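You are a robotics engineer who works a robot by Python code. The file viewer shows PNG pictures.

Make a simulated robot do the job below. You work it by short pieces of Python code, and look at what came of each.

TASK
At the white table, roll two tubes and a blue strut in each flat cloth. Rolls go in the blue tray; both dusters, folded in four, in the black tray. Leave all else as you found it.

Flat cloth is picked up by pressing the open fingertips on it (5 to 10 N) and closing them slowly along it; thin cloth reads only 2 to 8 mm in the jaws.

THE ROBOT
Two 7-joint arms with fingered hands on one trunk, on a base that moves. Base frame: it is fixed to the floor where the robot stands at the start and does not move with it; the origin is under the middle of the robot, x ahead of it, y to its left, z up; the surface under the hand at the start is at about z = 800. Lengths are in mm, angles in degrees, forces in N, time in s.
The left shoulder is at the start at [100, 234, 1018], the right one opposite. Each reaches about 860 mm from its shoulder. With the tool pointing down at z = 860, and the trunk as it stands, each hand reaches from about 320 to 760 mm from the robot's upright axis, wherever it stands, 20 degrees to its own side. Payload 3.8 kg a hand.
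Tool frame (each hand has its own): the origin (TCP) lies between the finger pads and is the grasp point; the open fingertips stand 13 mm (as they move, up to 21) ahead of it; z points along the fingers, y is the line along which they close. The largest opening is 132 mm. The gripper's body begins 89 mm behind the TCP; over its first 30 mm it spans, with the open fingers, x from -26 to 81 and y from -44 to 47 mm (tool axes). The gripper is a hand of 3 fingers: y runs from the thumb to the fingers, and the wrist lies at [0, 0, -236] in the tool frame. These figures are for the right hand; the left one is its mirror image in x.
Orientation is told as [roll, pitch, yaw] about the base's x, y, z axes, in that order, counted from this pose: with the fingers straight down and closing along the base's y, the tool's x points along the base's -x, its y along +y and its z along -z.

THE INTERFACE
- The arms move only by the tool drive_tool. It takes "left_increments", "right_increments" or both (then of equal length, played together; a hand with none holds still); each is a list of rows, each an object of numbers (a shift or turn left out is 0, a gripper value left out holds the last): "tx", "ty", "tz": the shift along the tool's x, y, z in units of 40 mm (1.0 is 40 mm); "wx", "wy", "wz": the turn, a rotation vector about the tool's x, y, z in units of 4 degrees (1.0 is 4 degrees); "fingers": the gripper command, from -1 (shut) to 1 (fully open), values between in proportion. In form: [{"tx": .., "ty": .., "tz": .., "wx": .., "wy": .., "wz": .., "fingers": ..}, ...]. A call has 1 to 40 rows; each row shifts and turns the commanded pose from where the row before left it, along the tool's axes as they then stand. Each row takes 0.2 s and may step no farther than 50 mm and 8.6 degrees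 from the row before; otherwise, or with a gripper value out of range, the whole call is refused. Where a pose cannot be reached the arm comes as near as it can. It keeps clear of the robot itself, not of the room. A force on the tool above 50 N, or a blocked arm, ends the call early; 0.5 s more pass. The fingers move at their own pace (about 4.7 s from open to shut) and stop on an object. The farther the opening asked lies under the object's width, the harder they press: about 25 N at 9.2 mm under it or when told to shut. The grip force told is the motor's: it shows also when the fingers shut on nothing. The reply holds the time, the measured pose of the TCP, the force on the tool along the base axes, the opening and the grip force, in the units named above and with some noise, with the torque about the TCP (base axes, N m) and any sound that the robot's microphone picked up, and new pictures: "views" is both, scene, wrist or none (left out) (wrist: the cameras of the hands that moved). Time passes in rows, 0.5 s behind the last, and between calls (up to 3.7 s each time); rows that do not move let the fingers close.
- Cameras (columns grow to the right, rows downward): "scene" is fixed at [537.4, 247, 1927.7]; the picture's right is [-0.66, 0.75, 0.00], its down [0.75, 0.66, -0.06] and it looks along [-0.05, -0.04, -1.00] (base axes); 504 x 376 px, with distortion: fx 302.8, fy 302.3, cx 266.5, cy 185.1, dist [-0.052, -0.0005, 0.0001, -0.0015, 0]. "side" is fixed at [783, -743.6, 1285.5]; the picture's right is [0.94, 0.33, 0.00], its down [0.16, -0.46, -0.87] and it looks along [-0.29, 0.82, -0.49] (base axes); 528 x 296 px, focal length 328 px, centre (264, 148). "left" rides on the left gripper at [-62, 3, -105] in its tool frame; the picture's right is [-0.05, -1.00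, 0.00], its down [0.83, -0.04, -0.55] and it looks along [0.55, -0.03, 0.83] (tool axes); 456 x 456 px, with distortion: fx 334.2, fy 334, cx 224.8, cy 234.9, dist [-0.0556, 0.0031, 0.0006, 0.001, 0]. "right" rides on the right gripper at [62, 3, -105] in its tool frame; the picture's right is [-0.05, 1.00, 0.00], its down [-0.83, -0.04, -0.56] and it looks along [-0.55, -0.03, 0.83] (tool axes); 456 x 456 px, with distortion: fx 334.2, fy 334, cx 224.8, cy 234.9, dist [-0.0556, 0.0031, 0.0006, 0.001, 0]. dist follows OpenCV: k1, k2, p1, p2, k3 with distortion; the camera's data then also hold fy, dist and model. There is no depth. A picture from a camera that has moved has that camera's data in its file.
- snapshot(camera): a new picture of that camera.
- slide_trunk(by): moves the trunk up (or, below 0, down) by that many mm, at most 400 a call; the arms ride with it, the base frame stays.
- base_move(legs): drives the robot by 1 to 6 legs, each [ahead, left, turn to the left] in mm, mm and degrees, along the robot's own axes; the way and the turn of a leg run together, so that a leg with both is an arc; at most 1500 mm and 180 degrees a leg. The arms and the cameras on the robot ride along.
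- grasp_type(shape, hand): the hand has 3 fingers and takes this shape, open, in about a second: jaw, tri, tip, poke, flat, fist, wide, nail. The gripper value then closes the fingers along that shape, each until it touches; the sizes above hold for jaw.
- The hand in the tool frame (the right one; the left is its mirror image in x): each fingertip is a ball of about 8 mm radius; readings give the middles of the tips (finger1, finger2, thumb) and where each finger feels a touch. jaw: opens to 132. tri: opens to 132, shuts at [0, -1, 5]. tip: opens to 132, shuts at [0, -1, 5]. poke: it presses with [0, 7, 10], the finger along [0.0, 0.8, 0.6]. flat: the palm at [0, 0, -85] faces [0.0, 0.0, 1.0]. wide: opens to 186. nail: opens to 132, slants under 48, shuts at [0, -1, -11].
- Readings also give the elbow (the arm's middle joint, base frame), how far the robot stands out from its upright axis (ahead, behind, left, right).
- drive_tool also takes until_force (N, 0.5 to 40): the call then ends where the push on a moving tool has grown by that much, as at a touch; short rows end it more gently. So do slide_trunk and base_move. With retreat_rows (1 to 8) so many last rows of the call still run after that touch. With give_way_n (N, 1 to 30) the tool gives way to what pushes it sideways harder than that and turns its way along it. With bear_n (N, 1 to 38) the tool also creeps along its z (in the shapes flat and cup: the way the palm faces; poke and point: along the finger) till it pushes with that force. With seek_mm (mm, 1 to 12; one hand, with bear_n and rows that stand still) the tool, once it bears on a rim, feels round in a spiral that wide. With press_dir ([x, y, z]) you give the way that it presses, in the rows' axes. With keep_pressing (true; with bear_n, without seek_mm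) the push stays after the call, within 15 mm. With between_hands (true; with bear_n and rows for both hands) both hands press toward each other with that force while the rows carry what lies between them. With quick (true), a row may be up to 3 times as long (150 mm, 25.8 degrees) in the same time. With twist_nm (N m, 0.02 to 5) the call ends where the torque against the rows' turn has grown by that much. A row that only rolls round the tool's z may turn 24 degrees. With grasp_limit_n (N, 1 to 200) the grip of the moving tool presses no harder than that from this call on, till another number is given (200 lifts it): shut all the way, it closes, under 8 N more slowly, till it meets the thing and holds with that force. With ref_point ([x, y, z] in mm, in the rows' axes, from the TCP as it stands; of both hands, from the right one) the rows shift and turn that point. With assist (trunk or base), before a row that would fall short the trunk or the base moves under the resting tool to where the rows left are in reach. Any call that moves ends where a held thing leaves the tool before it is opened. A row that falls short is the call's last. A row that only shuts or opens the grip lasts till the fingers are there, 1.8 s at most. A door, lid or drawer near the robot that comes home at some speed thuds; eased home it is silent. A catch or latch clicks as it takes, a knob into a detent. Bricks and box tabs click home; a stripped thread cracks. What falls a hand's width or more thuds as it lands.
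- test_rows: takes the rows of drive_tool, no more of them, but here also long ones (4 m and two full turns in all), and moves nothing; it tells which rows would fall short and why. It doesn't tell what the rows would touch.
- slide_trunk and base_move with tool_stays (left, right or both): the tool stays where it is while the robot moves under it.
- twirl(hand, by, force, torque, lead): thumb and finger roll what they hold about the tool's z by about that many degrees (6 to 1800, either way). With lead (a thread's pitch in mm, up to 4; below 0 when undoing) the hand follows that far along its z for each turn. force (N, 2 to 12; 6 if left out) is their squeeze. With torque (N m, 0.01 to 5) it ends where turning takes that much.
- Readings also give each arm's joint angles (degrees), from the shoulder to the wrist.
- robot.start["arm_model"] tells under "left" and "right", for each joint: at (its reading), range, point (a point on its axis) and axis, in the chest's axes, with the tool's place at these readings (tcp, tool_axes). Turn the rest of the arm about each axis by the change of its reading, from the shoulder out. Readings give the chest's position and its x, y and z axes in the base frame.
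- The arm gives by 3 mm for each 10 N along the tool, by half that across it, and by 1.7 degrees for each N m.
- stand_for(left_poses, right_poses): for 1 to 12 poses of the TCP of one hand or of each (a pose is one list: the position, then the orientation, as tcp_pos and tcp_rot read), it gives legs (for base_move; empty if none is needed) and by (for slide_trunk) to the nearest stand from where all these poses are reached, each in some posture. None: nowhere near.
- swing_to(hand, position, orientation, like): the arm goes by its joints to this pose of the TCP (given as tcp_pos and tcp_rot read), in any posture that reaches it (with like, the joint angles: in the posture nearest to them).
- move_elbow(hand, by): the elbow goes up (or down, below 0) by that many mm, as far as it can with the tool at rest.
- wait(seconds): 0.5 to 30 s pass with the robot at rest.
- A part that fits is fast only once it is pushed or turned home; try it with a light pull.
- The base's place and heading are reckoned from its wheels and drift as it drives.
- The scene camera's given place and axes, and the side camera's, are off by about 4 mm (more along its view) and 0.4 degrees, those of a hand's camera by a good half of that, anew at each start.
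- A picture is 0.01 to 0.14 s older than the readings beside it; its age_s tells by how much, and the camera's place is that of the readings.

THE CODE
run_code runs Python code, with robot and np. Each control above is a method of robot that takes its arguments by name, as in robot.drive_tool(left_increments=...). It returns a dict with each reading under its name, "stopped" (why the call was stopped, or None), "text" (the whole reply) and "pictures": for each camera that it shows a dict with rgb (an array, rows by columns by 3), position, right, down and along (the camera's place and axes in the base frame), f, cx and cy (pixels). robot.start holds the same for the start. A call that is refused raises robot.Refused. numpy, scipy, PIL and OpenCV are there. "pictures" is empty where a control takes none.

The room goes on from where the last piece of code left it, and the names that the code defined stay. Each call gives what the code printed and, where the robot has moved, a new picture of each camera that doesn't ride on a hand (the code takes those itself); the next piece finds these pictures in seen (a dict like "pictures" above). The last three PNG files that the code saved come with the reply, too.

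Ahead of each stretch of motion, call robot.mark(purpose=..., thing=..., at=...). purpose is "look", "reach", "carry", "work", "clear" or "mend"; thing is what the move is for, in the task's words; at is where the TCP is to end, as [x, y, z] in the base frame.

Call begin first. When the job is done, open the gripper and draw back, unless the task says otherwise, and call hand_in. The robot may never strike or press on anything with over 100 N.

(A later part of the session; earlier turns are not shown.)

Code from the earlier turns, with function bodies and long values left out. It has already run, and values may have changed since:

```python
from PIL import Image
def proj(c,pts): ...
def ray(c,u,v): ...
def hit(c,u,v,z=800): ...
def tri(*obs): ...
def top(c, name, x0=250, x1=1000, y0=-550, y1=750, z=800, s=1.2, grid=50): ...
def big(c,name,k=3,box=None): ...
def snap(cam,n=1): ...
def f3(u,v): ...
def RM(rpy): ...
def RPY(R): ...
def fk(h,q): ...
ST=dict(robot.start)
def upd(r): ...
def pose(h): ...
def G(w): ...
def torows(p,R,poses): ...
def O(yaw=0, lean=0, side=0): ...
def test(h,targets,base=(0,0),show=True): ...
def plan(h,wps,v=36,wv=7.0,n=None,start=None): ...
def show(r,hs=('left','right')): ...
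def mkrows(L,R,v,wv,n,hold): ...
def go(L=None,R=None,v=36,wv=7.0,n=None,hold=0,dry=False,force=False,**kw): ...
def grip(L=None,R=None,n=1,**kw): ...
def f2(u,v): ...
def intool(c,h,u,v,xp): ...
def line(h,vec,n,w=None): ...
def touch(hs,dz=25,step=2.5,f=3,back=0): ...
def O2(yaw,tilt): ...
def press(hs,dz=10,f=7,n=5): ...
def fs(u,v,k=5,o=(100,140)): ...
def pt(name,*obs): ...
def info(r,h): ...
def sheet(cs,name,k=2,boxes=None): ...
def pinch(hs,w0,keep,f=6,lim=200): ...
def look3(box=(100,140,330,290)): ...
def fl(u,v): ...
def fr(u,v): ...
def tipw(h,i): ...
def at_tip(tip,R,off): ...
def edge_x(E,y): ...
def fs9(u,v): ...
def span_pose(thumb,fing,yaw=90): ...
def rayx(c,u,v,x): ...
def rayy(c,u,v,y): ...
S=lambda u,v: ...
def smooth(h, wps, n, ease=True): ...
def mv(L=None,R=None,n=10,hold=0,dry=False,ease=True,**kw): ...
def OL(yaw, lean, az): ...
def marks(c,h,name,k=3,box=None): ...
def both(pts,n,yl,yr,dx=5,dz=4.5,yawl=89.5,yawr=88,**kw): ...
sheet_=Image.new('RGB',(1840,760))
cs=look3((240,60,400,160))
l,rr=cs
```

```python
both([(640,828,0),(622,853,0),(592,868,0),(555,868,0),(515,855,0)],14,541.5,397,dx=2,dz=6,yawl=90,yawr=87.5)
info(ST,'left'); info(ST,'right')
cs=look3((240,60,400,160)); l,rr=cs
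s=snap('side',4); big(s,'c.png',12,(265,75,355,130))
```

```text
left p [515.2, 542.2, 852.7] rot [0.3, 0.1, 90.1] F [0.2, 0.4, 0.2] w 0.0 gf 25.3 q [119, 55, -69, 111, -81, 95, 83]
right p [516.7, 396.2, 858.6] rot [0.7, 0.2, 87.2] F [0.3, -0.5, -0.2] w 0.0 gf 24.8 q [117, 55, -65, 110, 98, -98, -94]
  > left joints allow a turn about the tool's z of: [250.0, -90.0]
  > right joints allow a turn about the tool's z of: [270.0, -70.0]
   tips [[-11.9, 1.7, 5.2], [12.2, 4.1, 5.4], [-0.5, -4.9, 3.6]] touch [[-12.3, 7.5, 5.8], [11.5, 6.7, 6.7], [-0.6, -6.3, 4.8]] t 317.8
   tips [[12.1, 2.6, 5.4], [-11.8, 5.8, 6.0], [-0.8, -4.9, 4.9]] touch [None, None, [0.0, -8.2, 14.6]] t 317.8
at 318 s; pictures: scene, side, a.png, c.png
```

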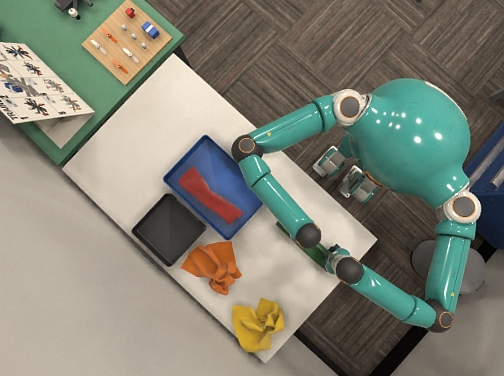

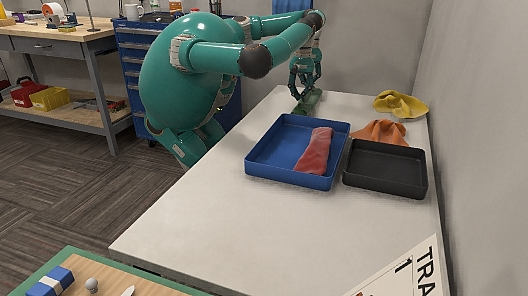

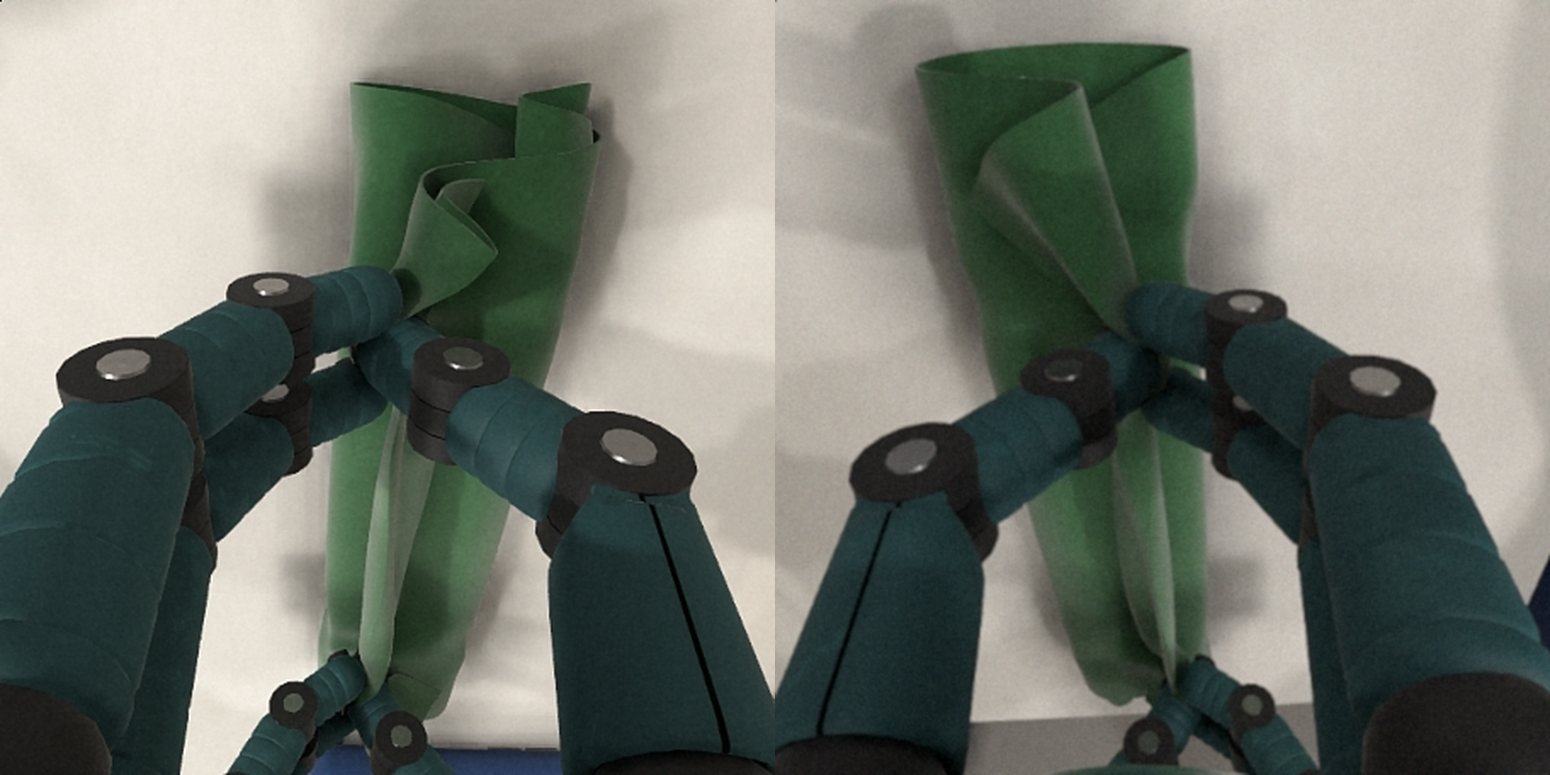

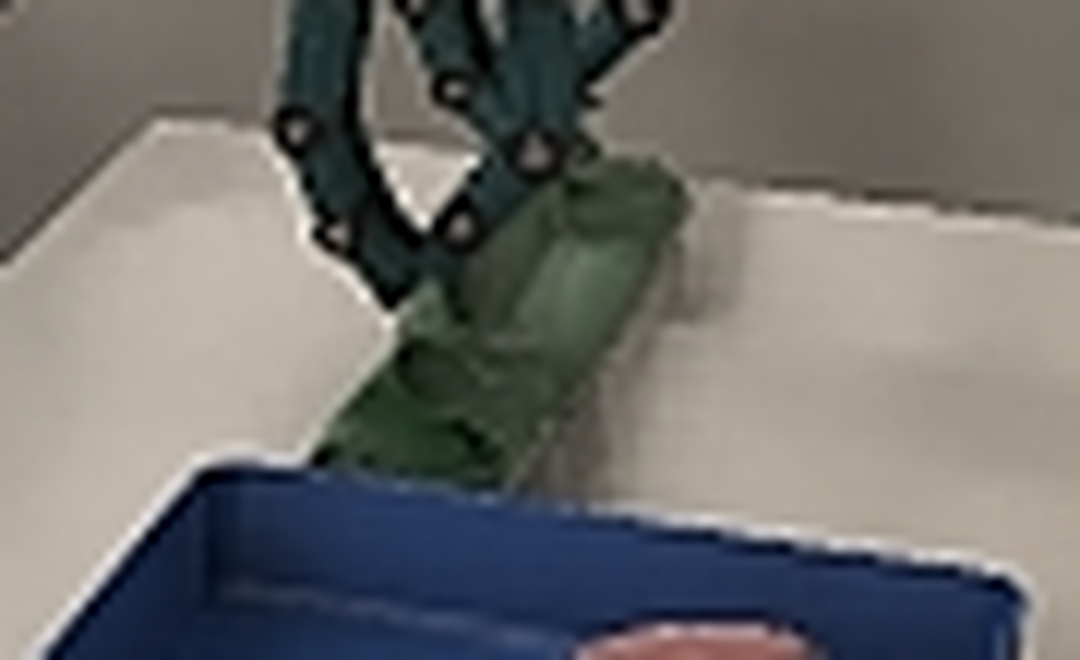

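```python
both([(478,842,4),(452,831,10),(436,822,14)],9,541.5,397,dx=2,dz=6,yawl=90,yawr=87.5)
cs=look3((240,60,400,160)); l,rr=cs
top(l,'b.png',380,600,320,630,z=812,s=4,grid=10)
s=snap('side',4); big(s,'c.png',12,(255,75,345,130))
```

```text
left p [435.7, 541.2, 821.4] rot [-14.2, -0.3, 90.0] F [-0.5, 0.0, 1.0] w 0.0 gf 25.0 q [120, 55, -73, 138, -96, 93, 109]
right p [438.6, 397.5, 833.4] rot [-14.8, -0.7, 87.4] F [2.4, -0.9, 14.7] w 0.0 gf 24.9 q [118, 55, -68, 138, 85, -96, -68]
  > left joints allow a turn about the tool's z of: [280.0, -60.0]
  > right joints allow a turn about the tool's z of: [240.0, -100.0]
at 324 s; pictures: scene, side, a.png, b.png, c.png
```

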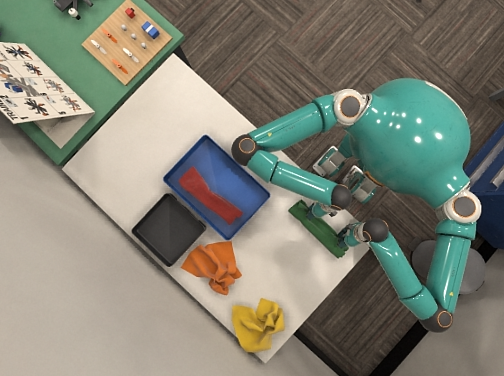

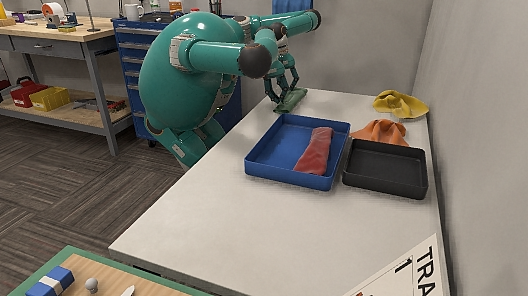

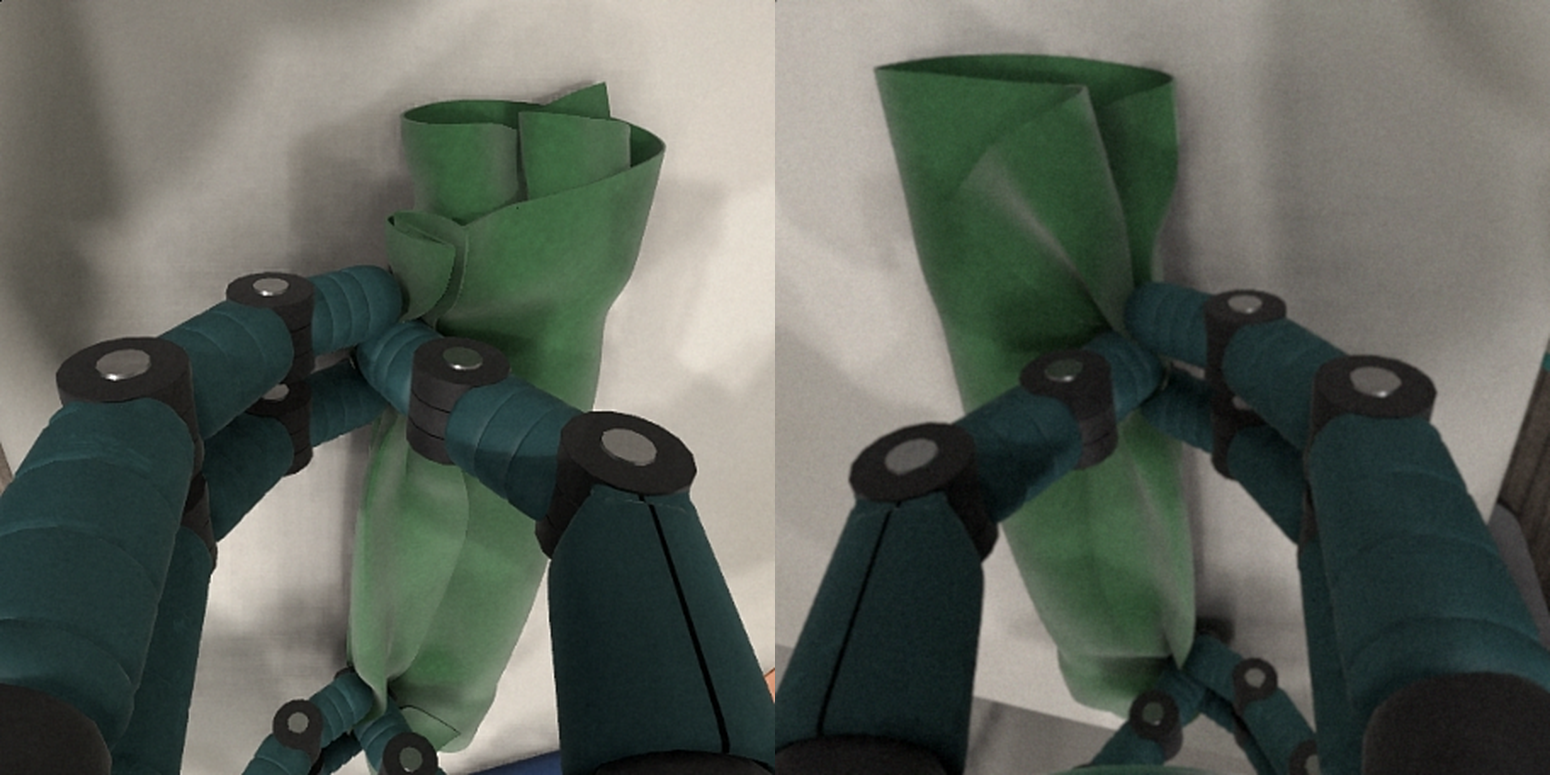

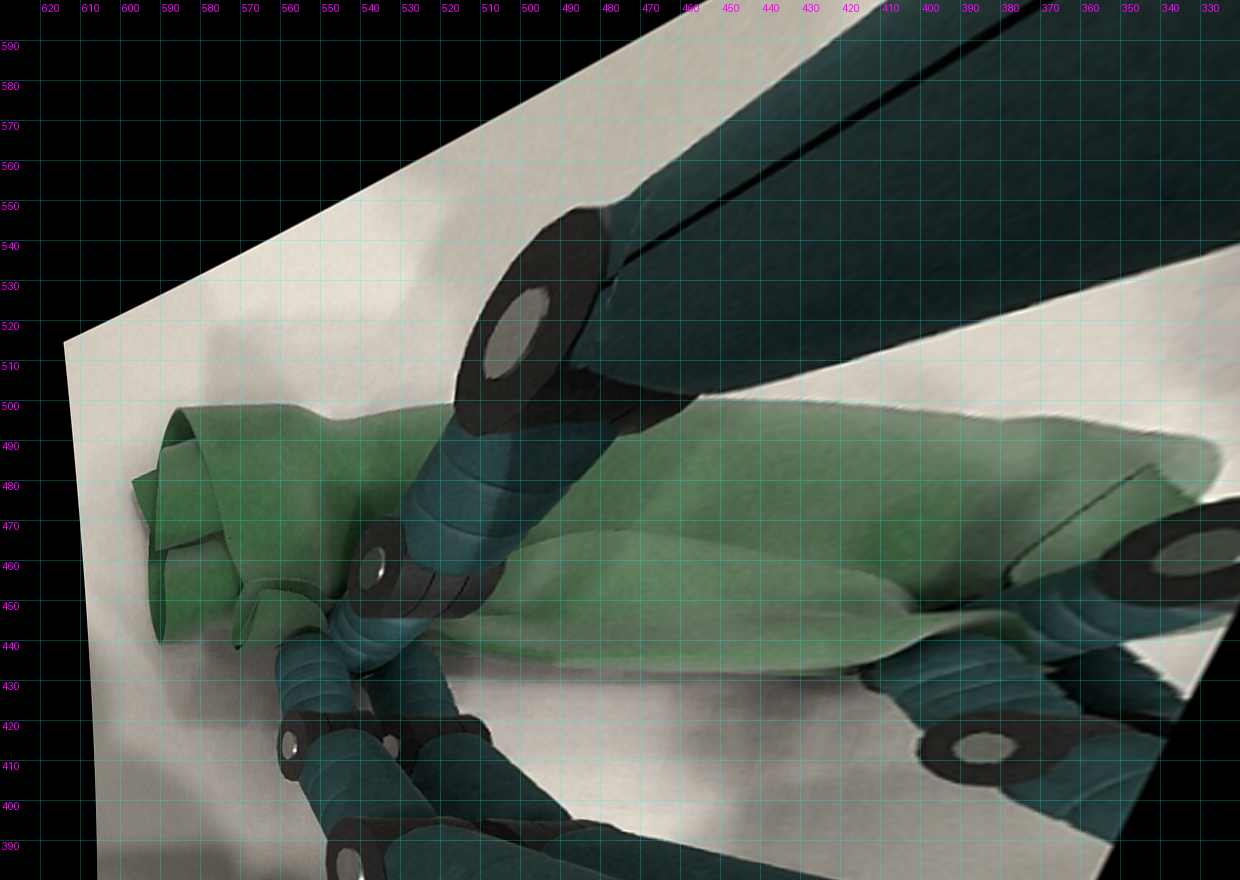

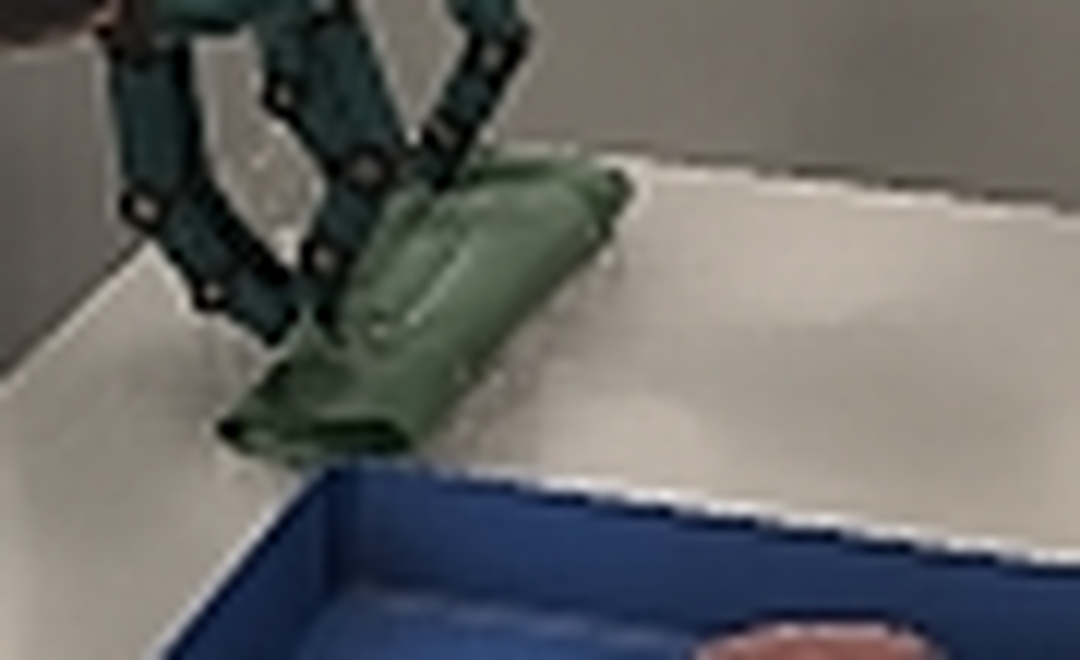

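```python
robot.mark(purpose="mend",thing="green roll: gain a longer outer layer",at=[515,541,905])
both([(440,838,12),(465,864,6),(500,884,0),(514,903,0)],12,541.5,397,dx=2,dz=5,yawl=90,yawr=87.5)
cs=look3((240,60,400,160)); l,rr=cs
s=snap('side',4); big(s,'c.png',12,(255,65,345,130))
```

```text
left p [514.3, 542.1, 903.0] rot [-0.3, 0.1, 90.2] F [-0.3, 0.1, 0.1] w 0.0 gf 24.6 q [124, 56, -66, 109, -76, 99, 83]
right p [516.2, 397.4, 901.7] rot [0.5, 0.0, 87.7] F [0.0, -0.5, -1.0] w 0.0 gf 25.2 q [121, 55, -62, 108, 102, -102, -95]
  > left joints allow a turn about the tool's z of: [250.0, -90.0]
  > right joints allow a turn about the tool's z of: [270.0, -80.0]
at 327 s; pictures: scene, side, a.png, c.png
```

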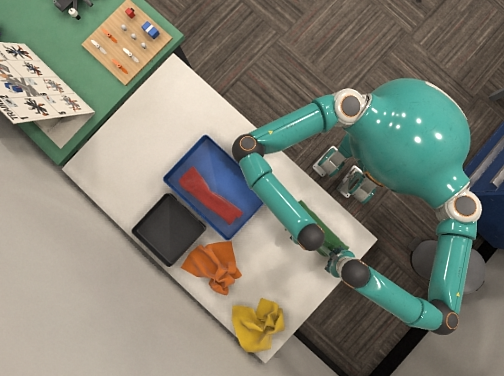

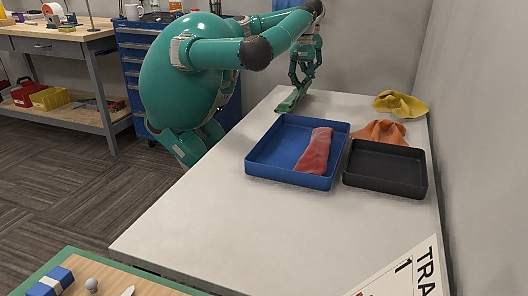

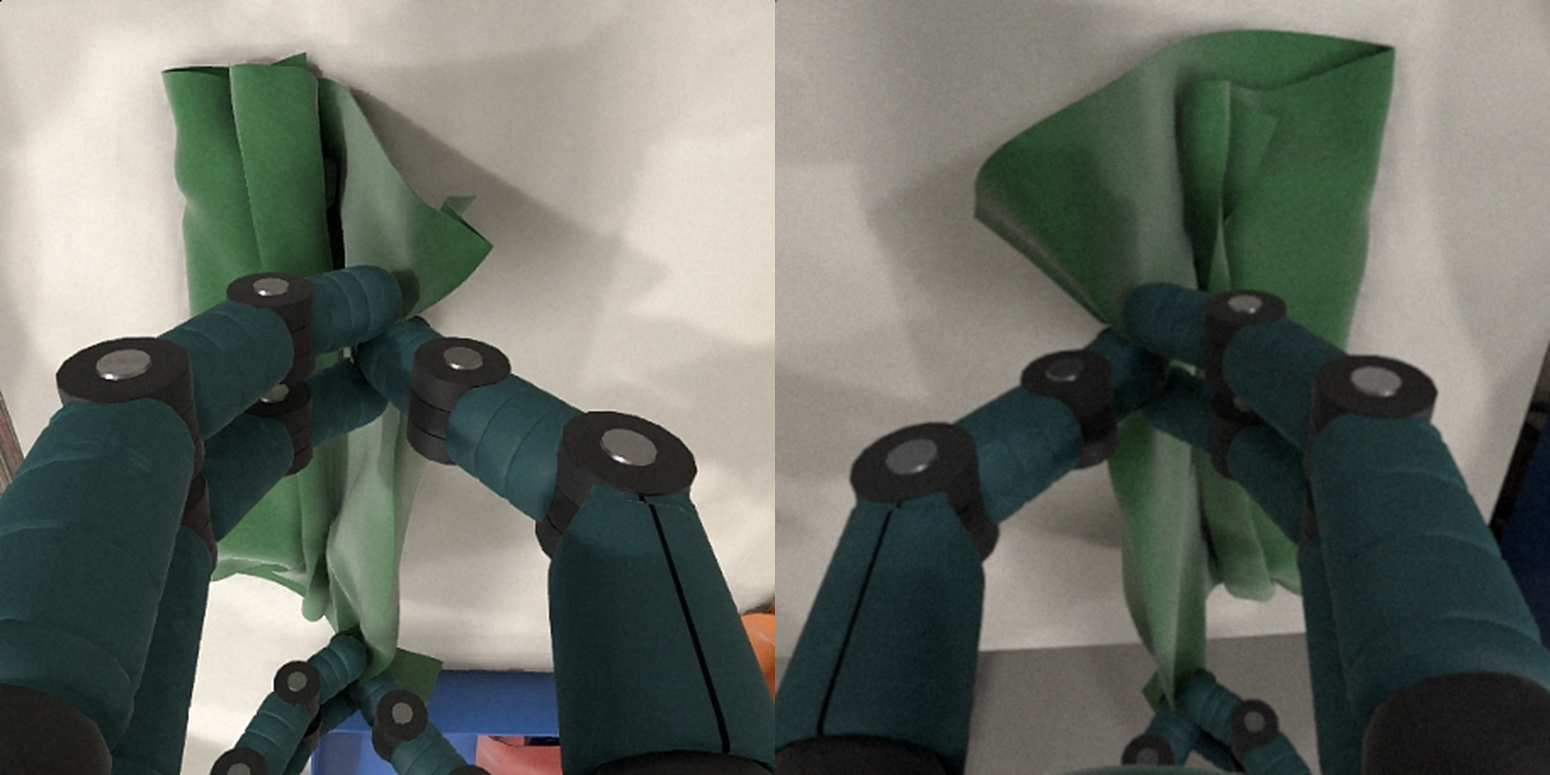

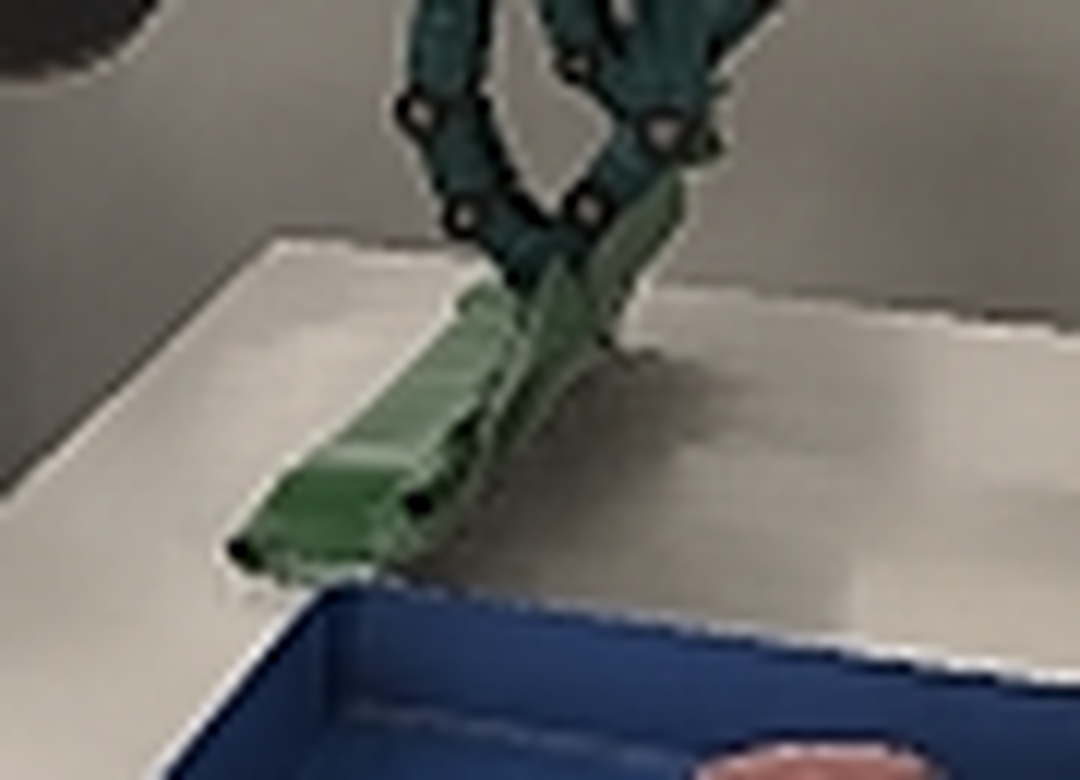

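```python
top(l,'a.png',400,560,320,630,z=818,s=4.5,grid=10); top(rr,'b.png',400,560,300,610,z=823,s=4.5,grid=10)
s=snap('side',8); big(s,'c.png',20,(268,80,318,120))
```

```text
at 327 s; pictures: a.png, b.png, c.png
```

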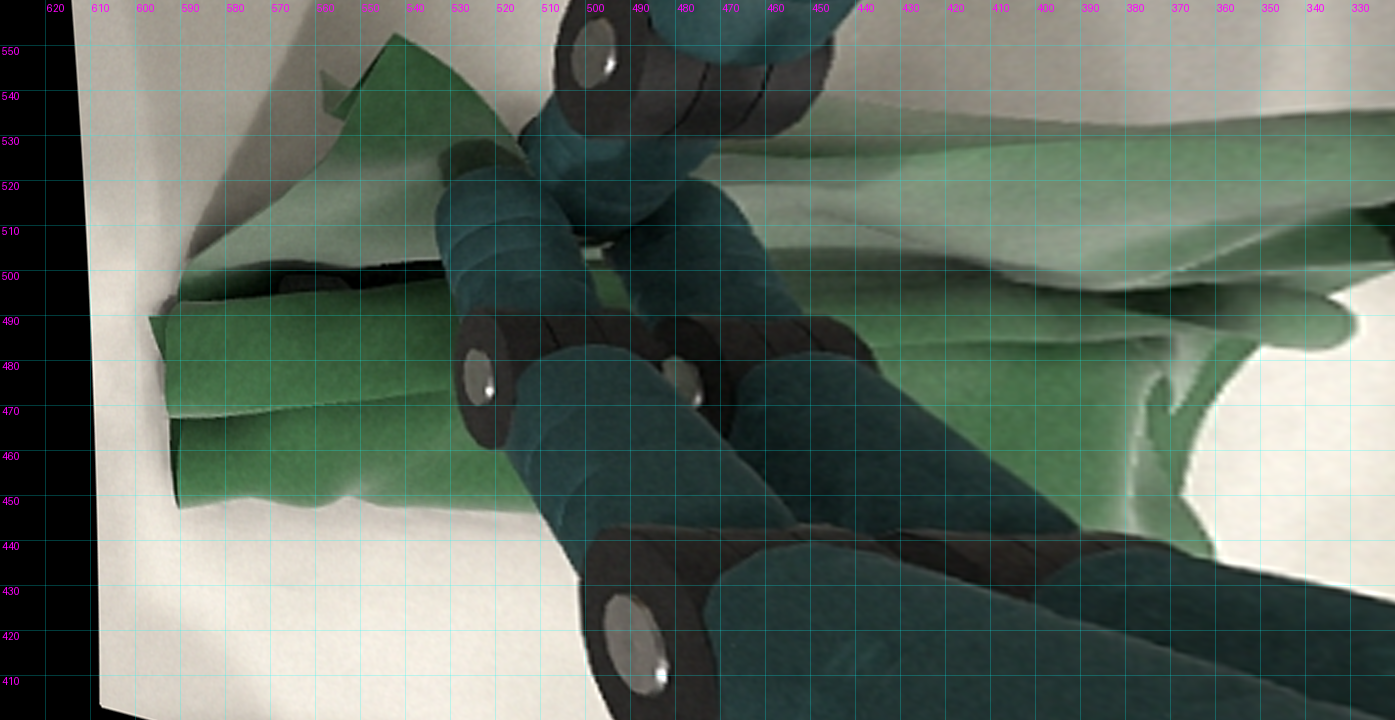

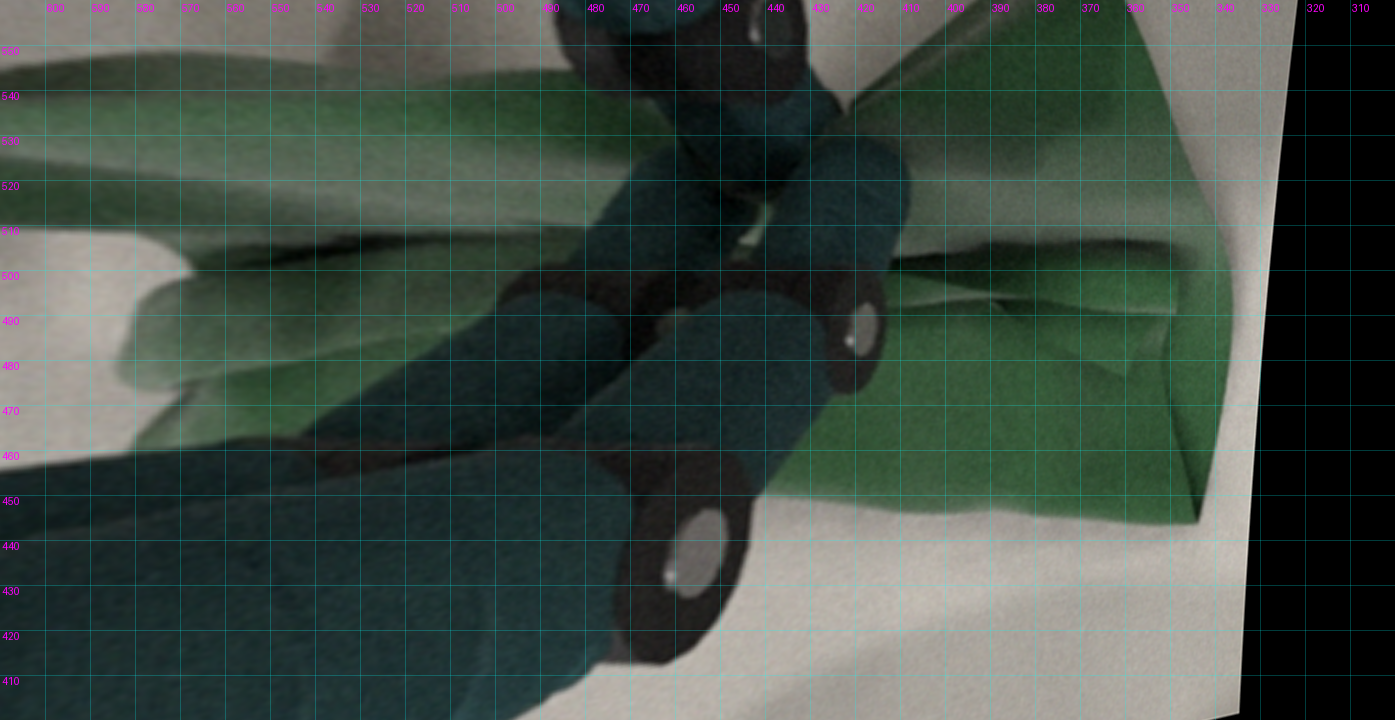

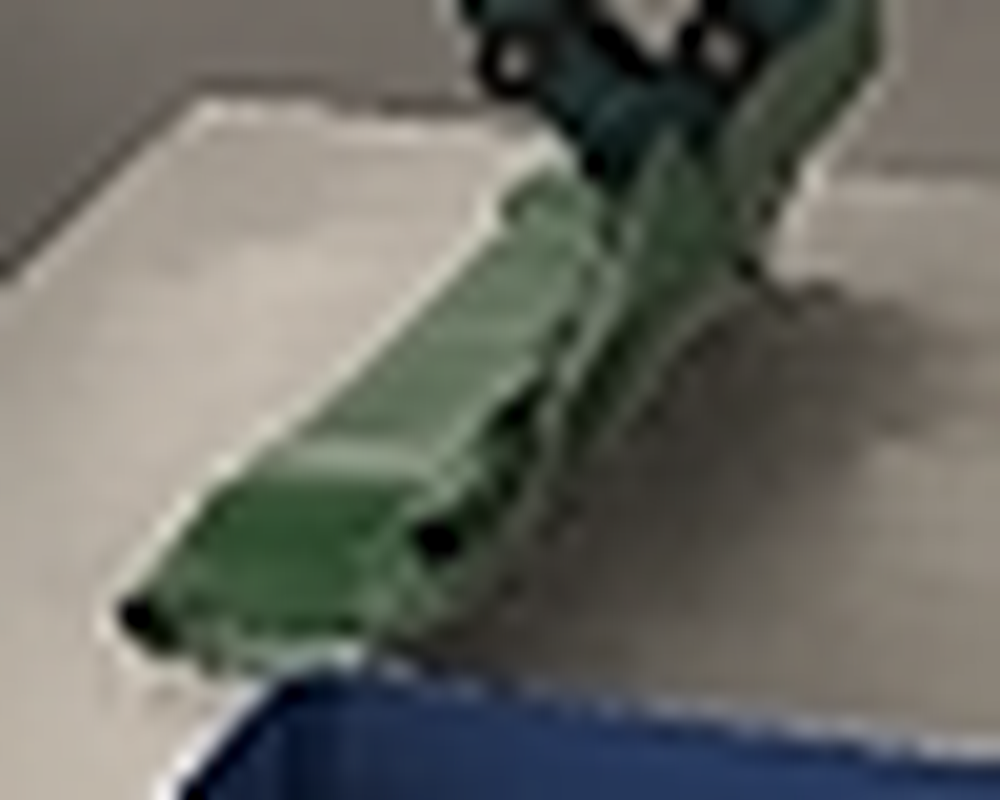

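```python
mv(L=[([508,541.5,921],O(90,0))],R=[([511,397,926],O(87.5,0))],n=5,hold=0)
cs=look3((240,60,400,160)); l,rr=cs
top(l,'b.png',400,560,320,630,z=818,s=4.5,grid=10)
s=snap('side',8); big(s,'c.png',20,(268,76,318,120))
```

```text
left p [508.2, 541.4, 920.5] rot [0.3, 0.1, 89.7] F [0.1, 0.1, -0.1] w 0.0 gf 25.1 q [127, 56, -66, 108, -73, 100, 82]
right p [510.9, 397.1, 925.3] rot [0.1, 0.4, 87.7] F [0.0, -0.3, -0.8] w 0.0 gf 24.5 q [127, 56, -66, 108, 107, -101, -95]
  > left joints allow a turn about the tool's z of: [250.0, -90.0]
  > right joints allow a turn about the tool's z of: [280.0, -80.0]
at 329 s; pictures: scene, side, a.png, b.png, c.png
```

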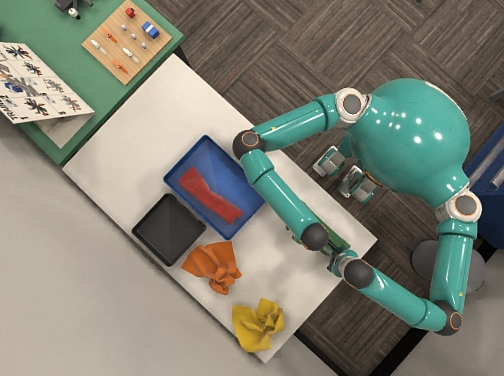

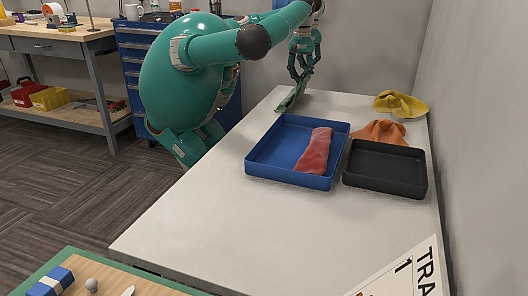

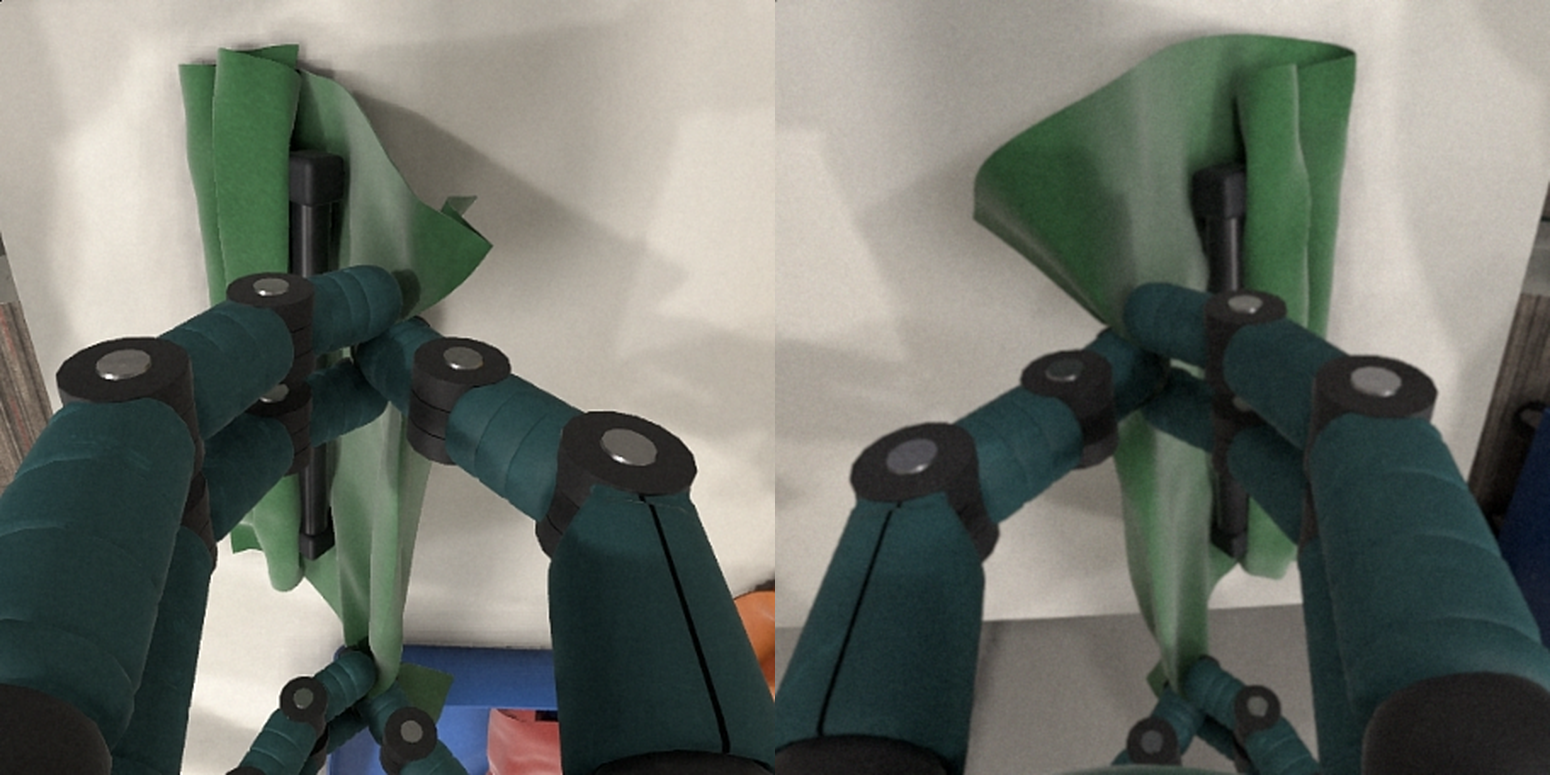

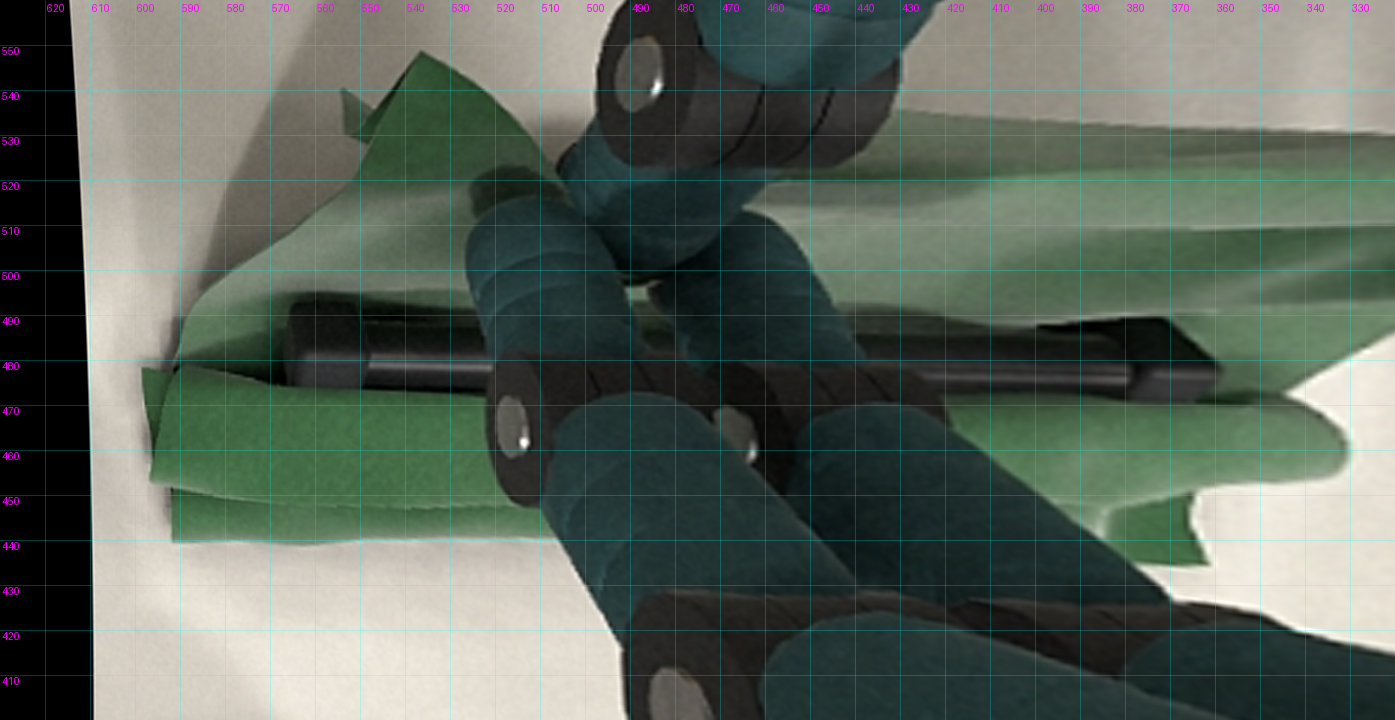

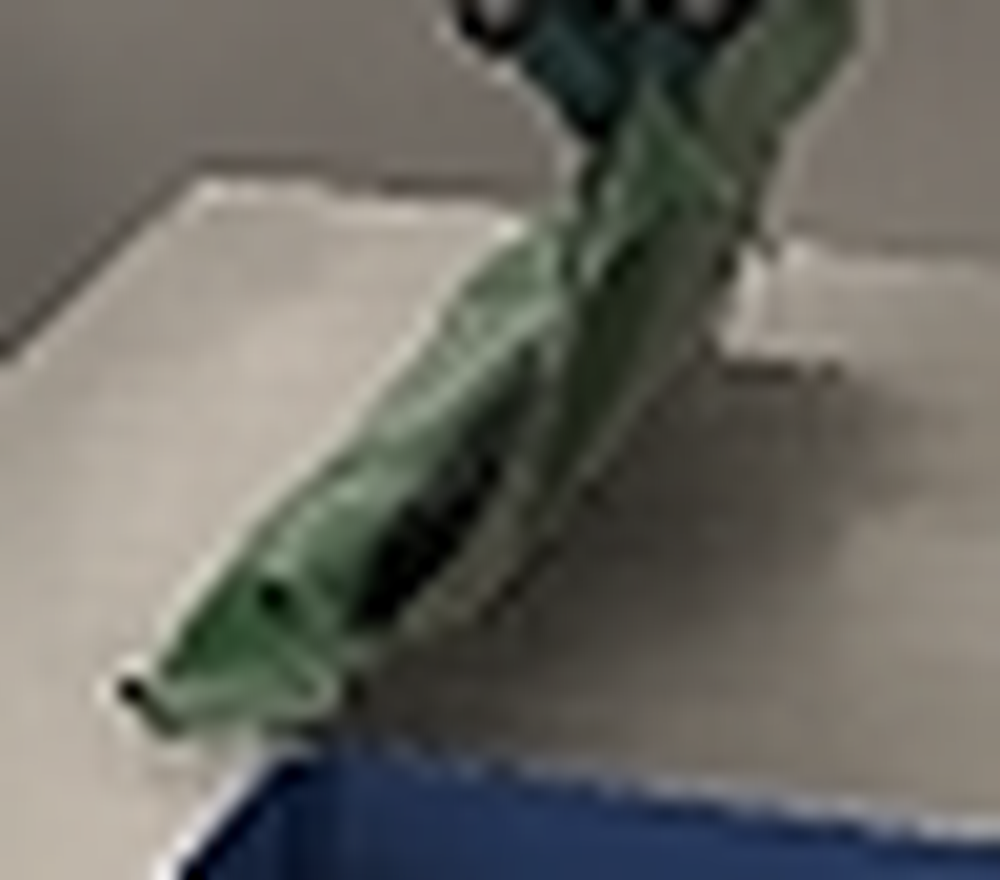

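```python
robot.mark(purpose="work",thing="green cloth: wrap the outer layer over the bundle",at=[400,541,820])
both([(478,916,0),(440,901,2),(410,872,5),(399,843,8),(399,824,10)],15,541.5,397,dx=3,dz=5,yawl=90,yawr=87.5)
cs=look3((240,60,400,160)); l,rr=cs
top(l,'b.png',360,540,320,630,z=812,s=4,grid=10)
s=snap('side',8); big(s,'c.png',16,(255,76,318,120))
```

```text
left p [399.0, 541.2, 824.3] rot [-9.9, 0.0, 90.1] F [0.0, 0.6, 0.3] w 0.0 gf 24.8 q [121, 54, -72, 141, -90, 92, 114]
right p [402.3, 397.4, 829.2] rot [-9.7, -0.7, 87.3] F [0.4, -0.5, -0.1] w 0.0 gf 25.0 q [121, 55, -71, 141, 91, -92, -64]
  > left joints allow a turn about the tool's z of: [280.0, -50.0]
  > right joints allow a turn about the tool's z of: [230.0, -100.0]
at 333 s; pictures: scene, side, a.png, b.png, c.png
```

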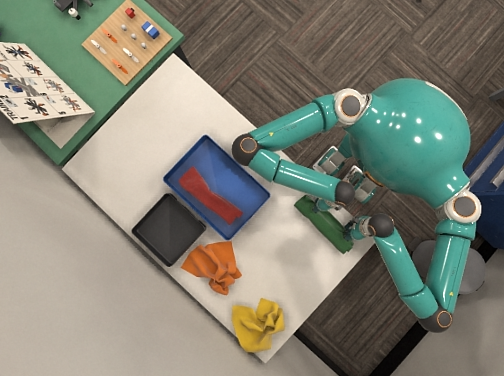

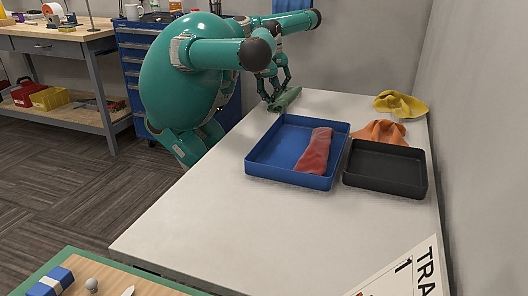

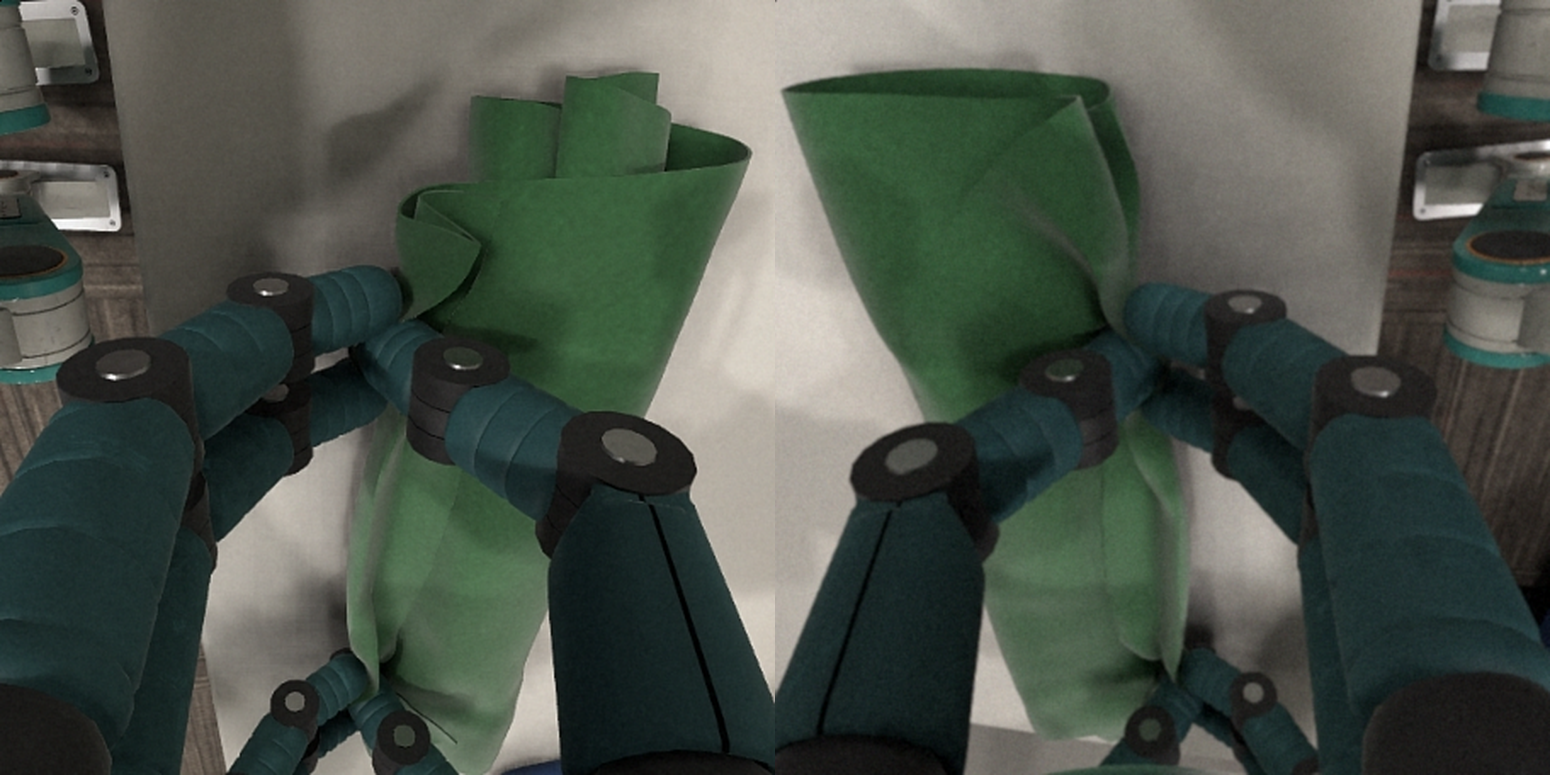

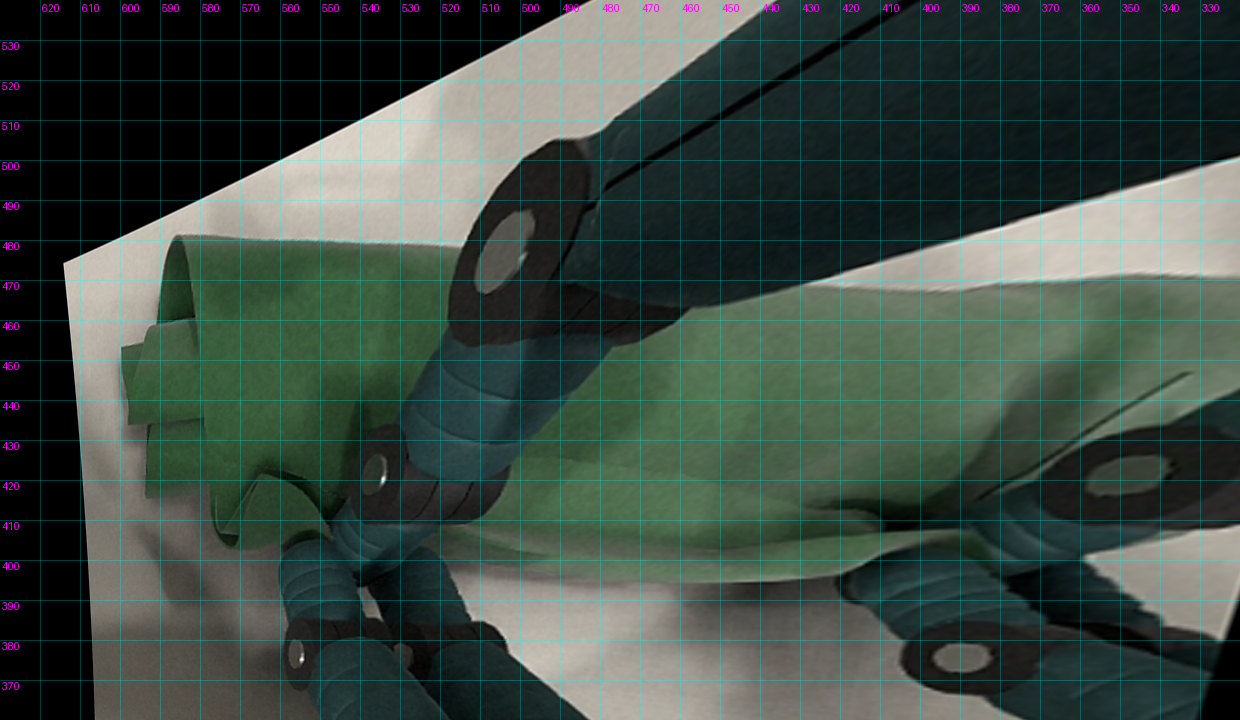

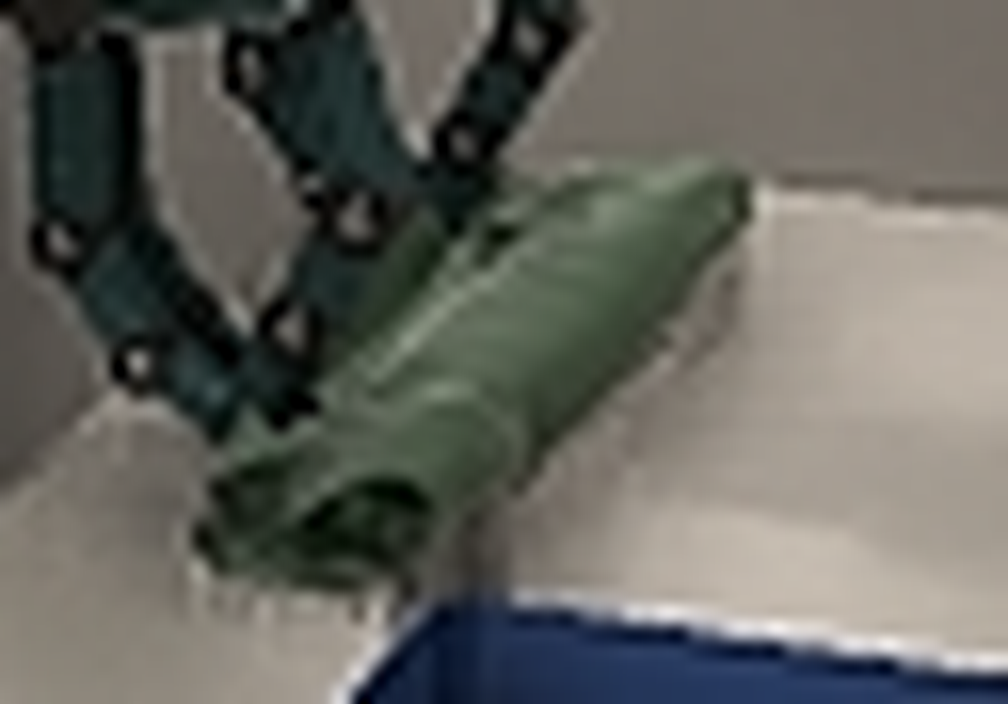

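```python
robot.mark(purpose="clear",thing="outer edge of the green roll",at=[392,541,850])
pl,Rl=pose('left'); pr,Rr=pose('right')
seq=[([-2,0,-2],10),([-5,0,-3],16),([-8,0,-3],22),([-10,0,-1],28),([-11,0,5],32),([-10,0,16],36),([-6,0,30],40)]
a=dict(left_increments=torows(pl,Rl,[(pl+d,Rl,min(w,32)) for d,w in seq]),right_increments=torows(pr,Rr,[(pr+d,Rr,w) for d,w in seq]))
t=robot.test_rows(**a)['text']; print(t.split('\n')[0]); assert 'short' not in t
r=upd(robot.drive_tool(**a)); show(r,['left','right'])
cs=look3((240,60,400,160)); l,rr=cs
top(rr,'b.png',360,540,310,620,z=815,s=4,grid=10)
s=snap('side',8); big(s,'c.png',16,(255,76,318,120))
```

```text
every row is in reach
left p [393.4, 541.3, 854.1] rot [-9.9, 0.0, 90.2] F [-0.1, 0.1, -0.1] w 31.3 gf 0.1 q [125, 55, -68, 141, -84, 93, 114]
right p [396.0, 397.4, 858.6] rot [-9.7, -0.7, 87.3] F [0.1, 0.0, -0.5] w 38.6 gf 0.2 q [126, 56, -68, 141, 97, -92, -64]
  > left joints allow a turn about the tool's z of: [280.0, -60.0]
  > right joints allow a turn about the tool's z of: [240.0, -110.0]
at 335 s; pictures: scene, side, a.png, b.png, c.png
```

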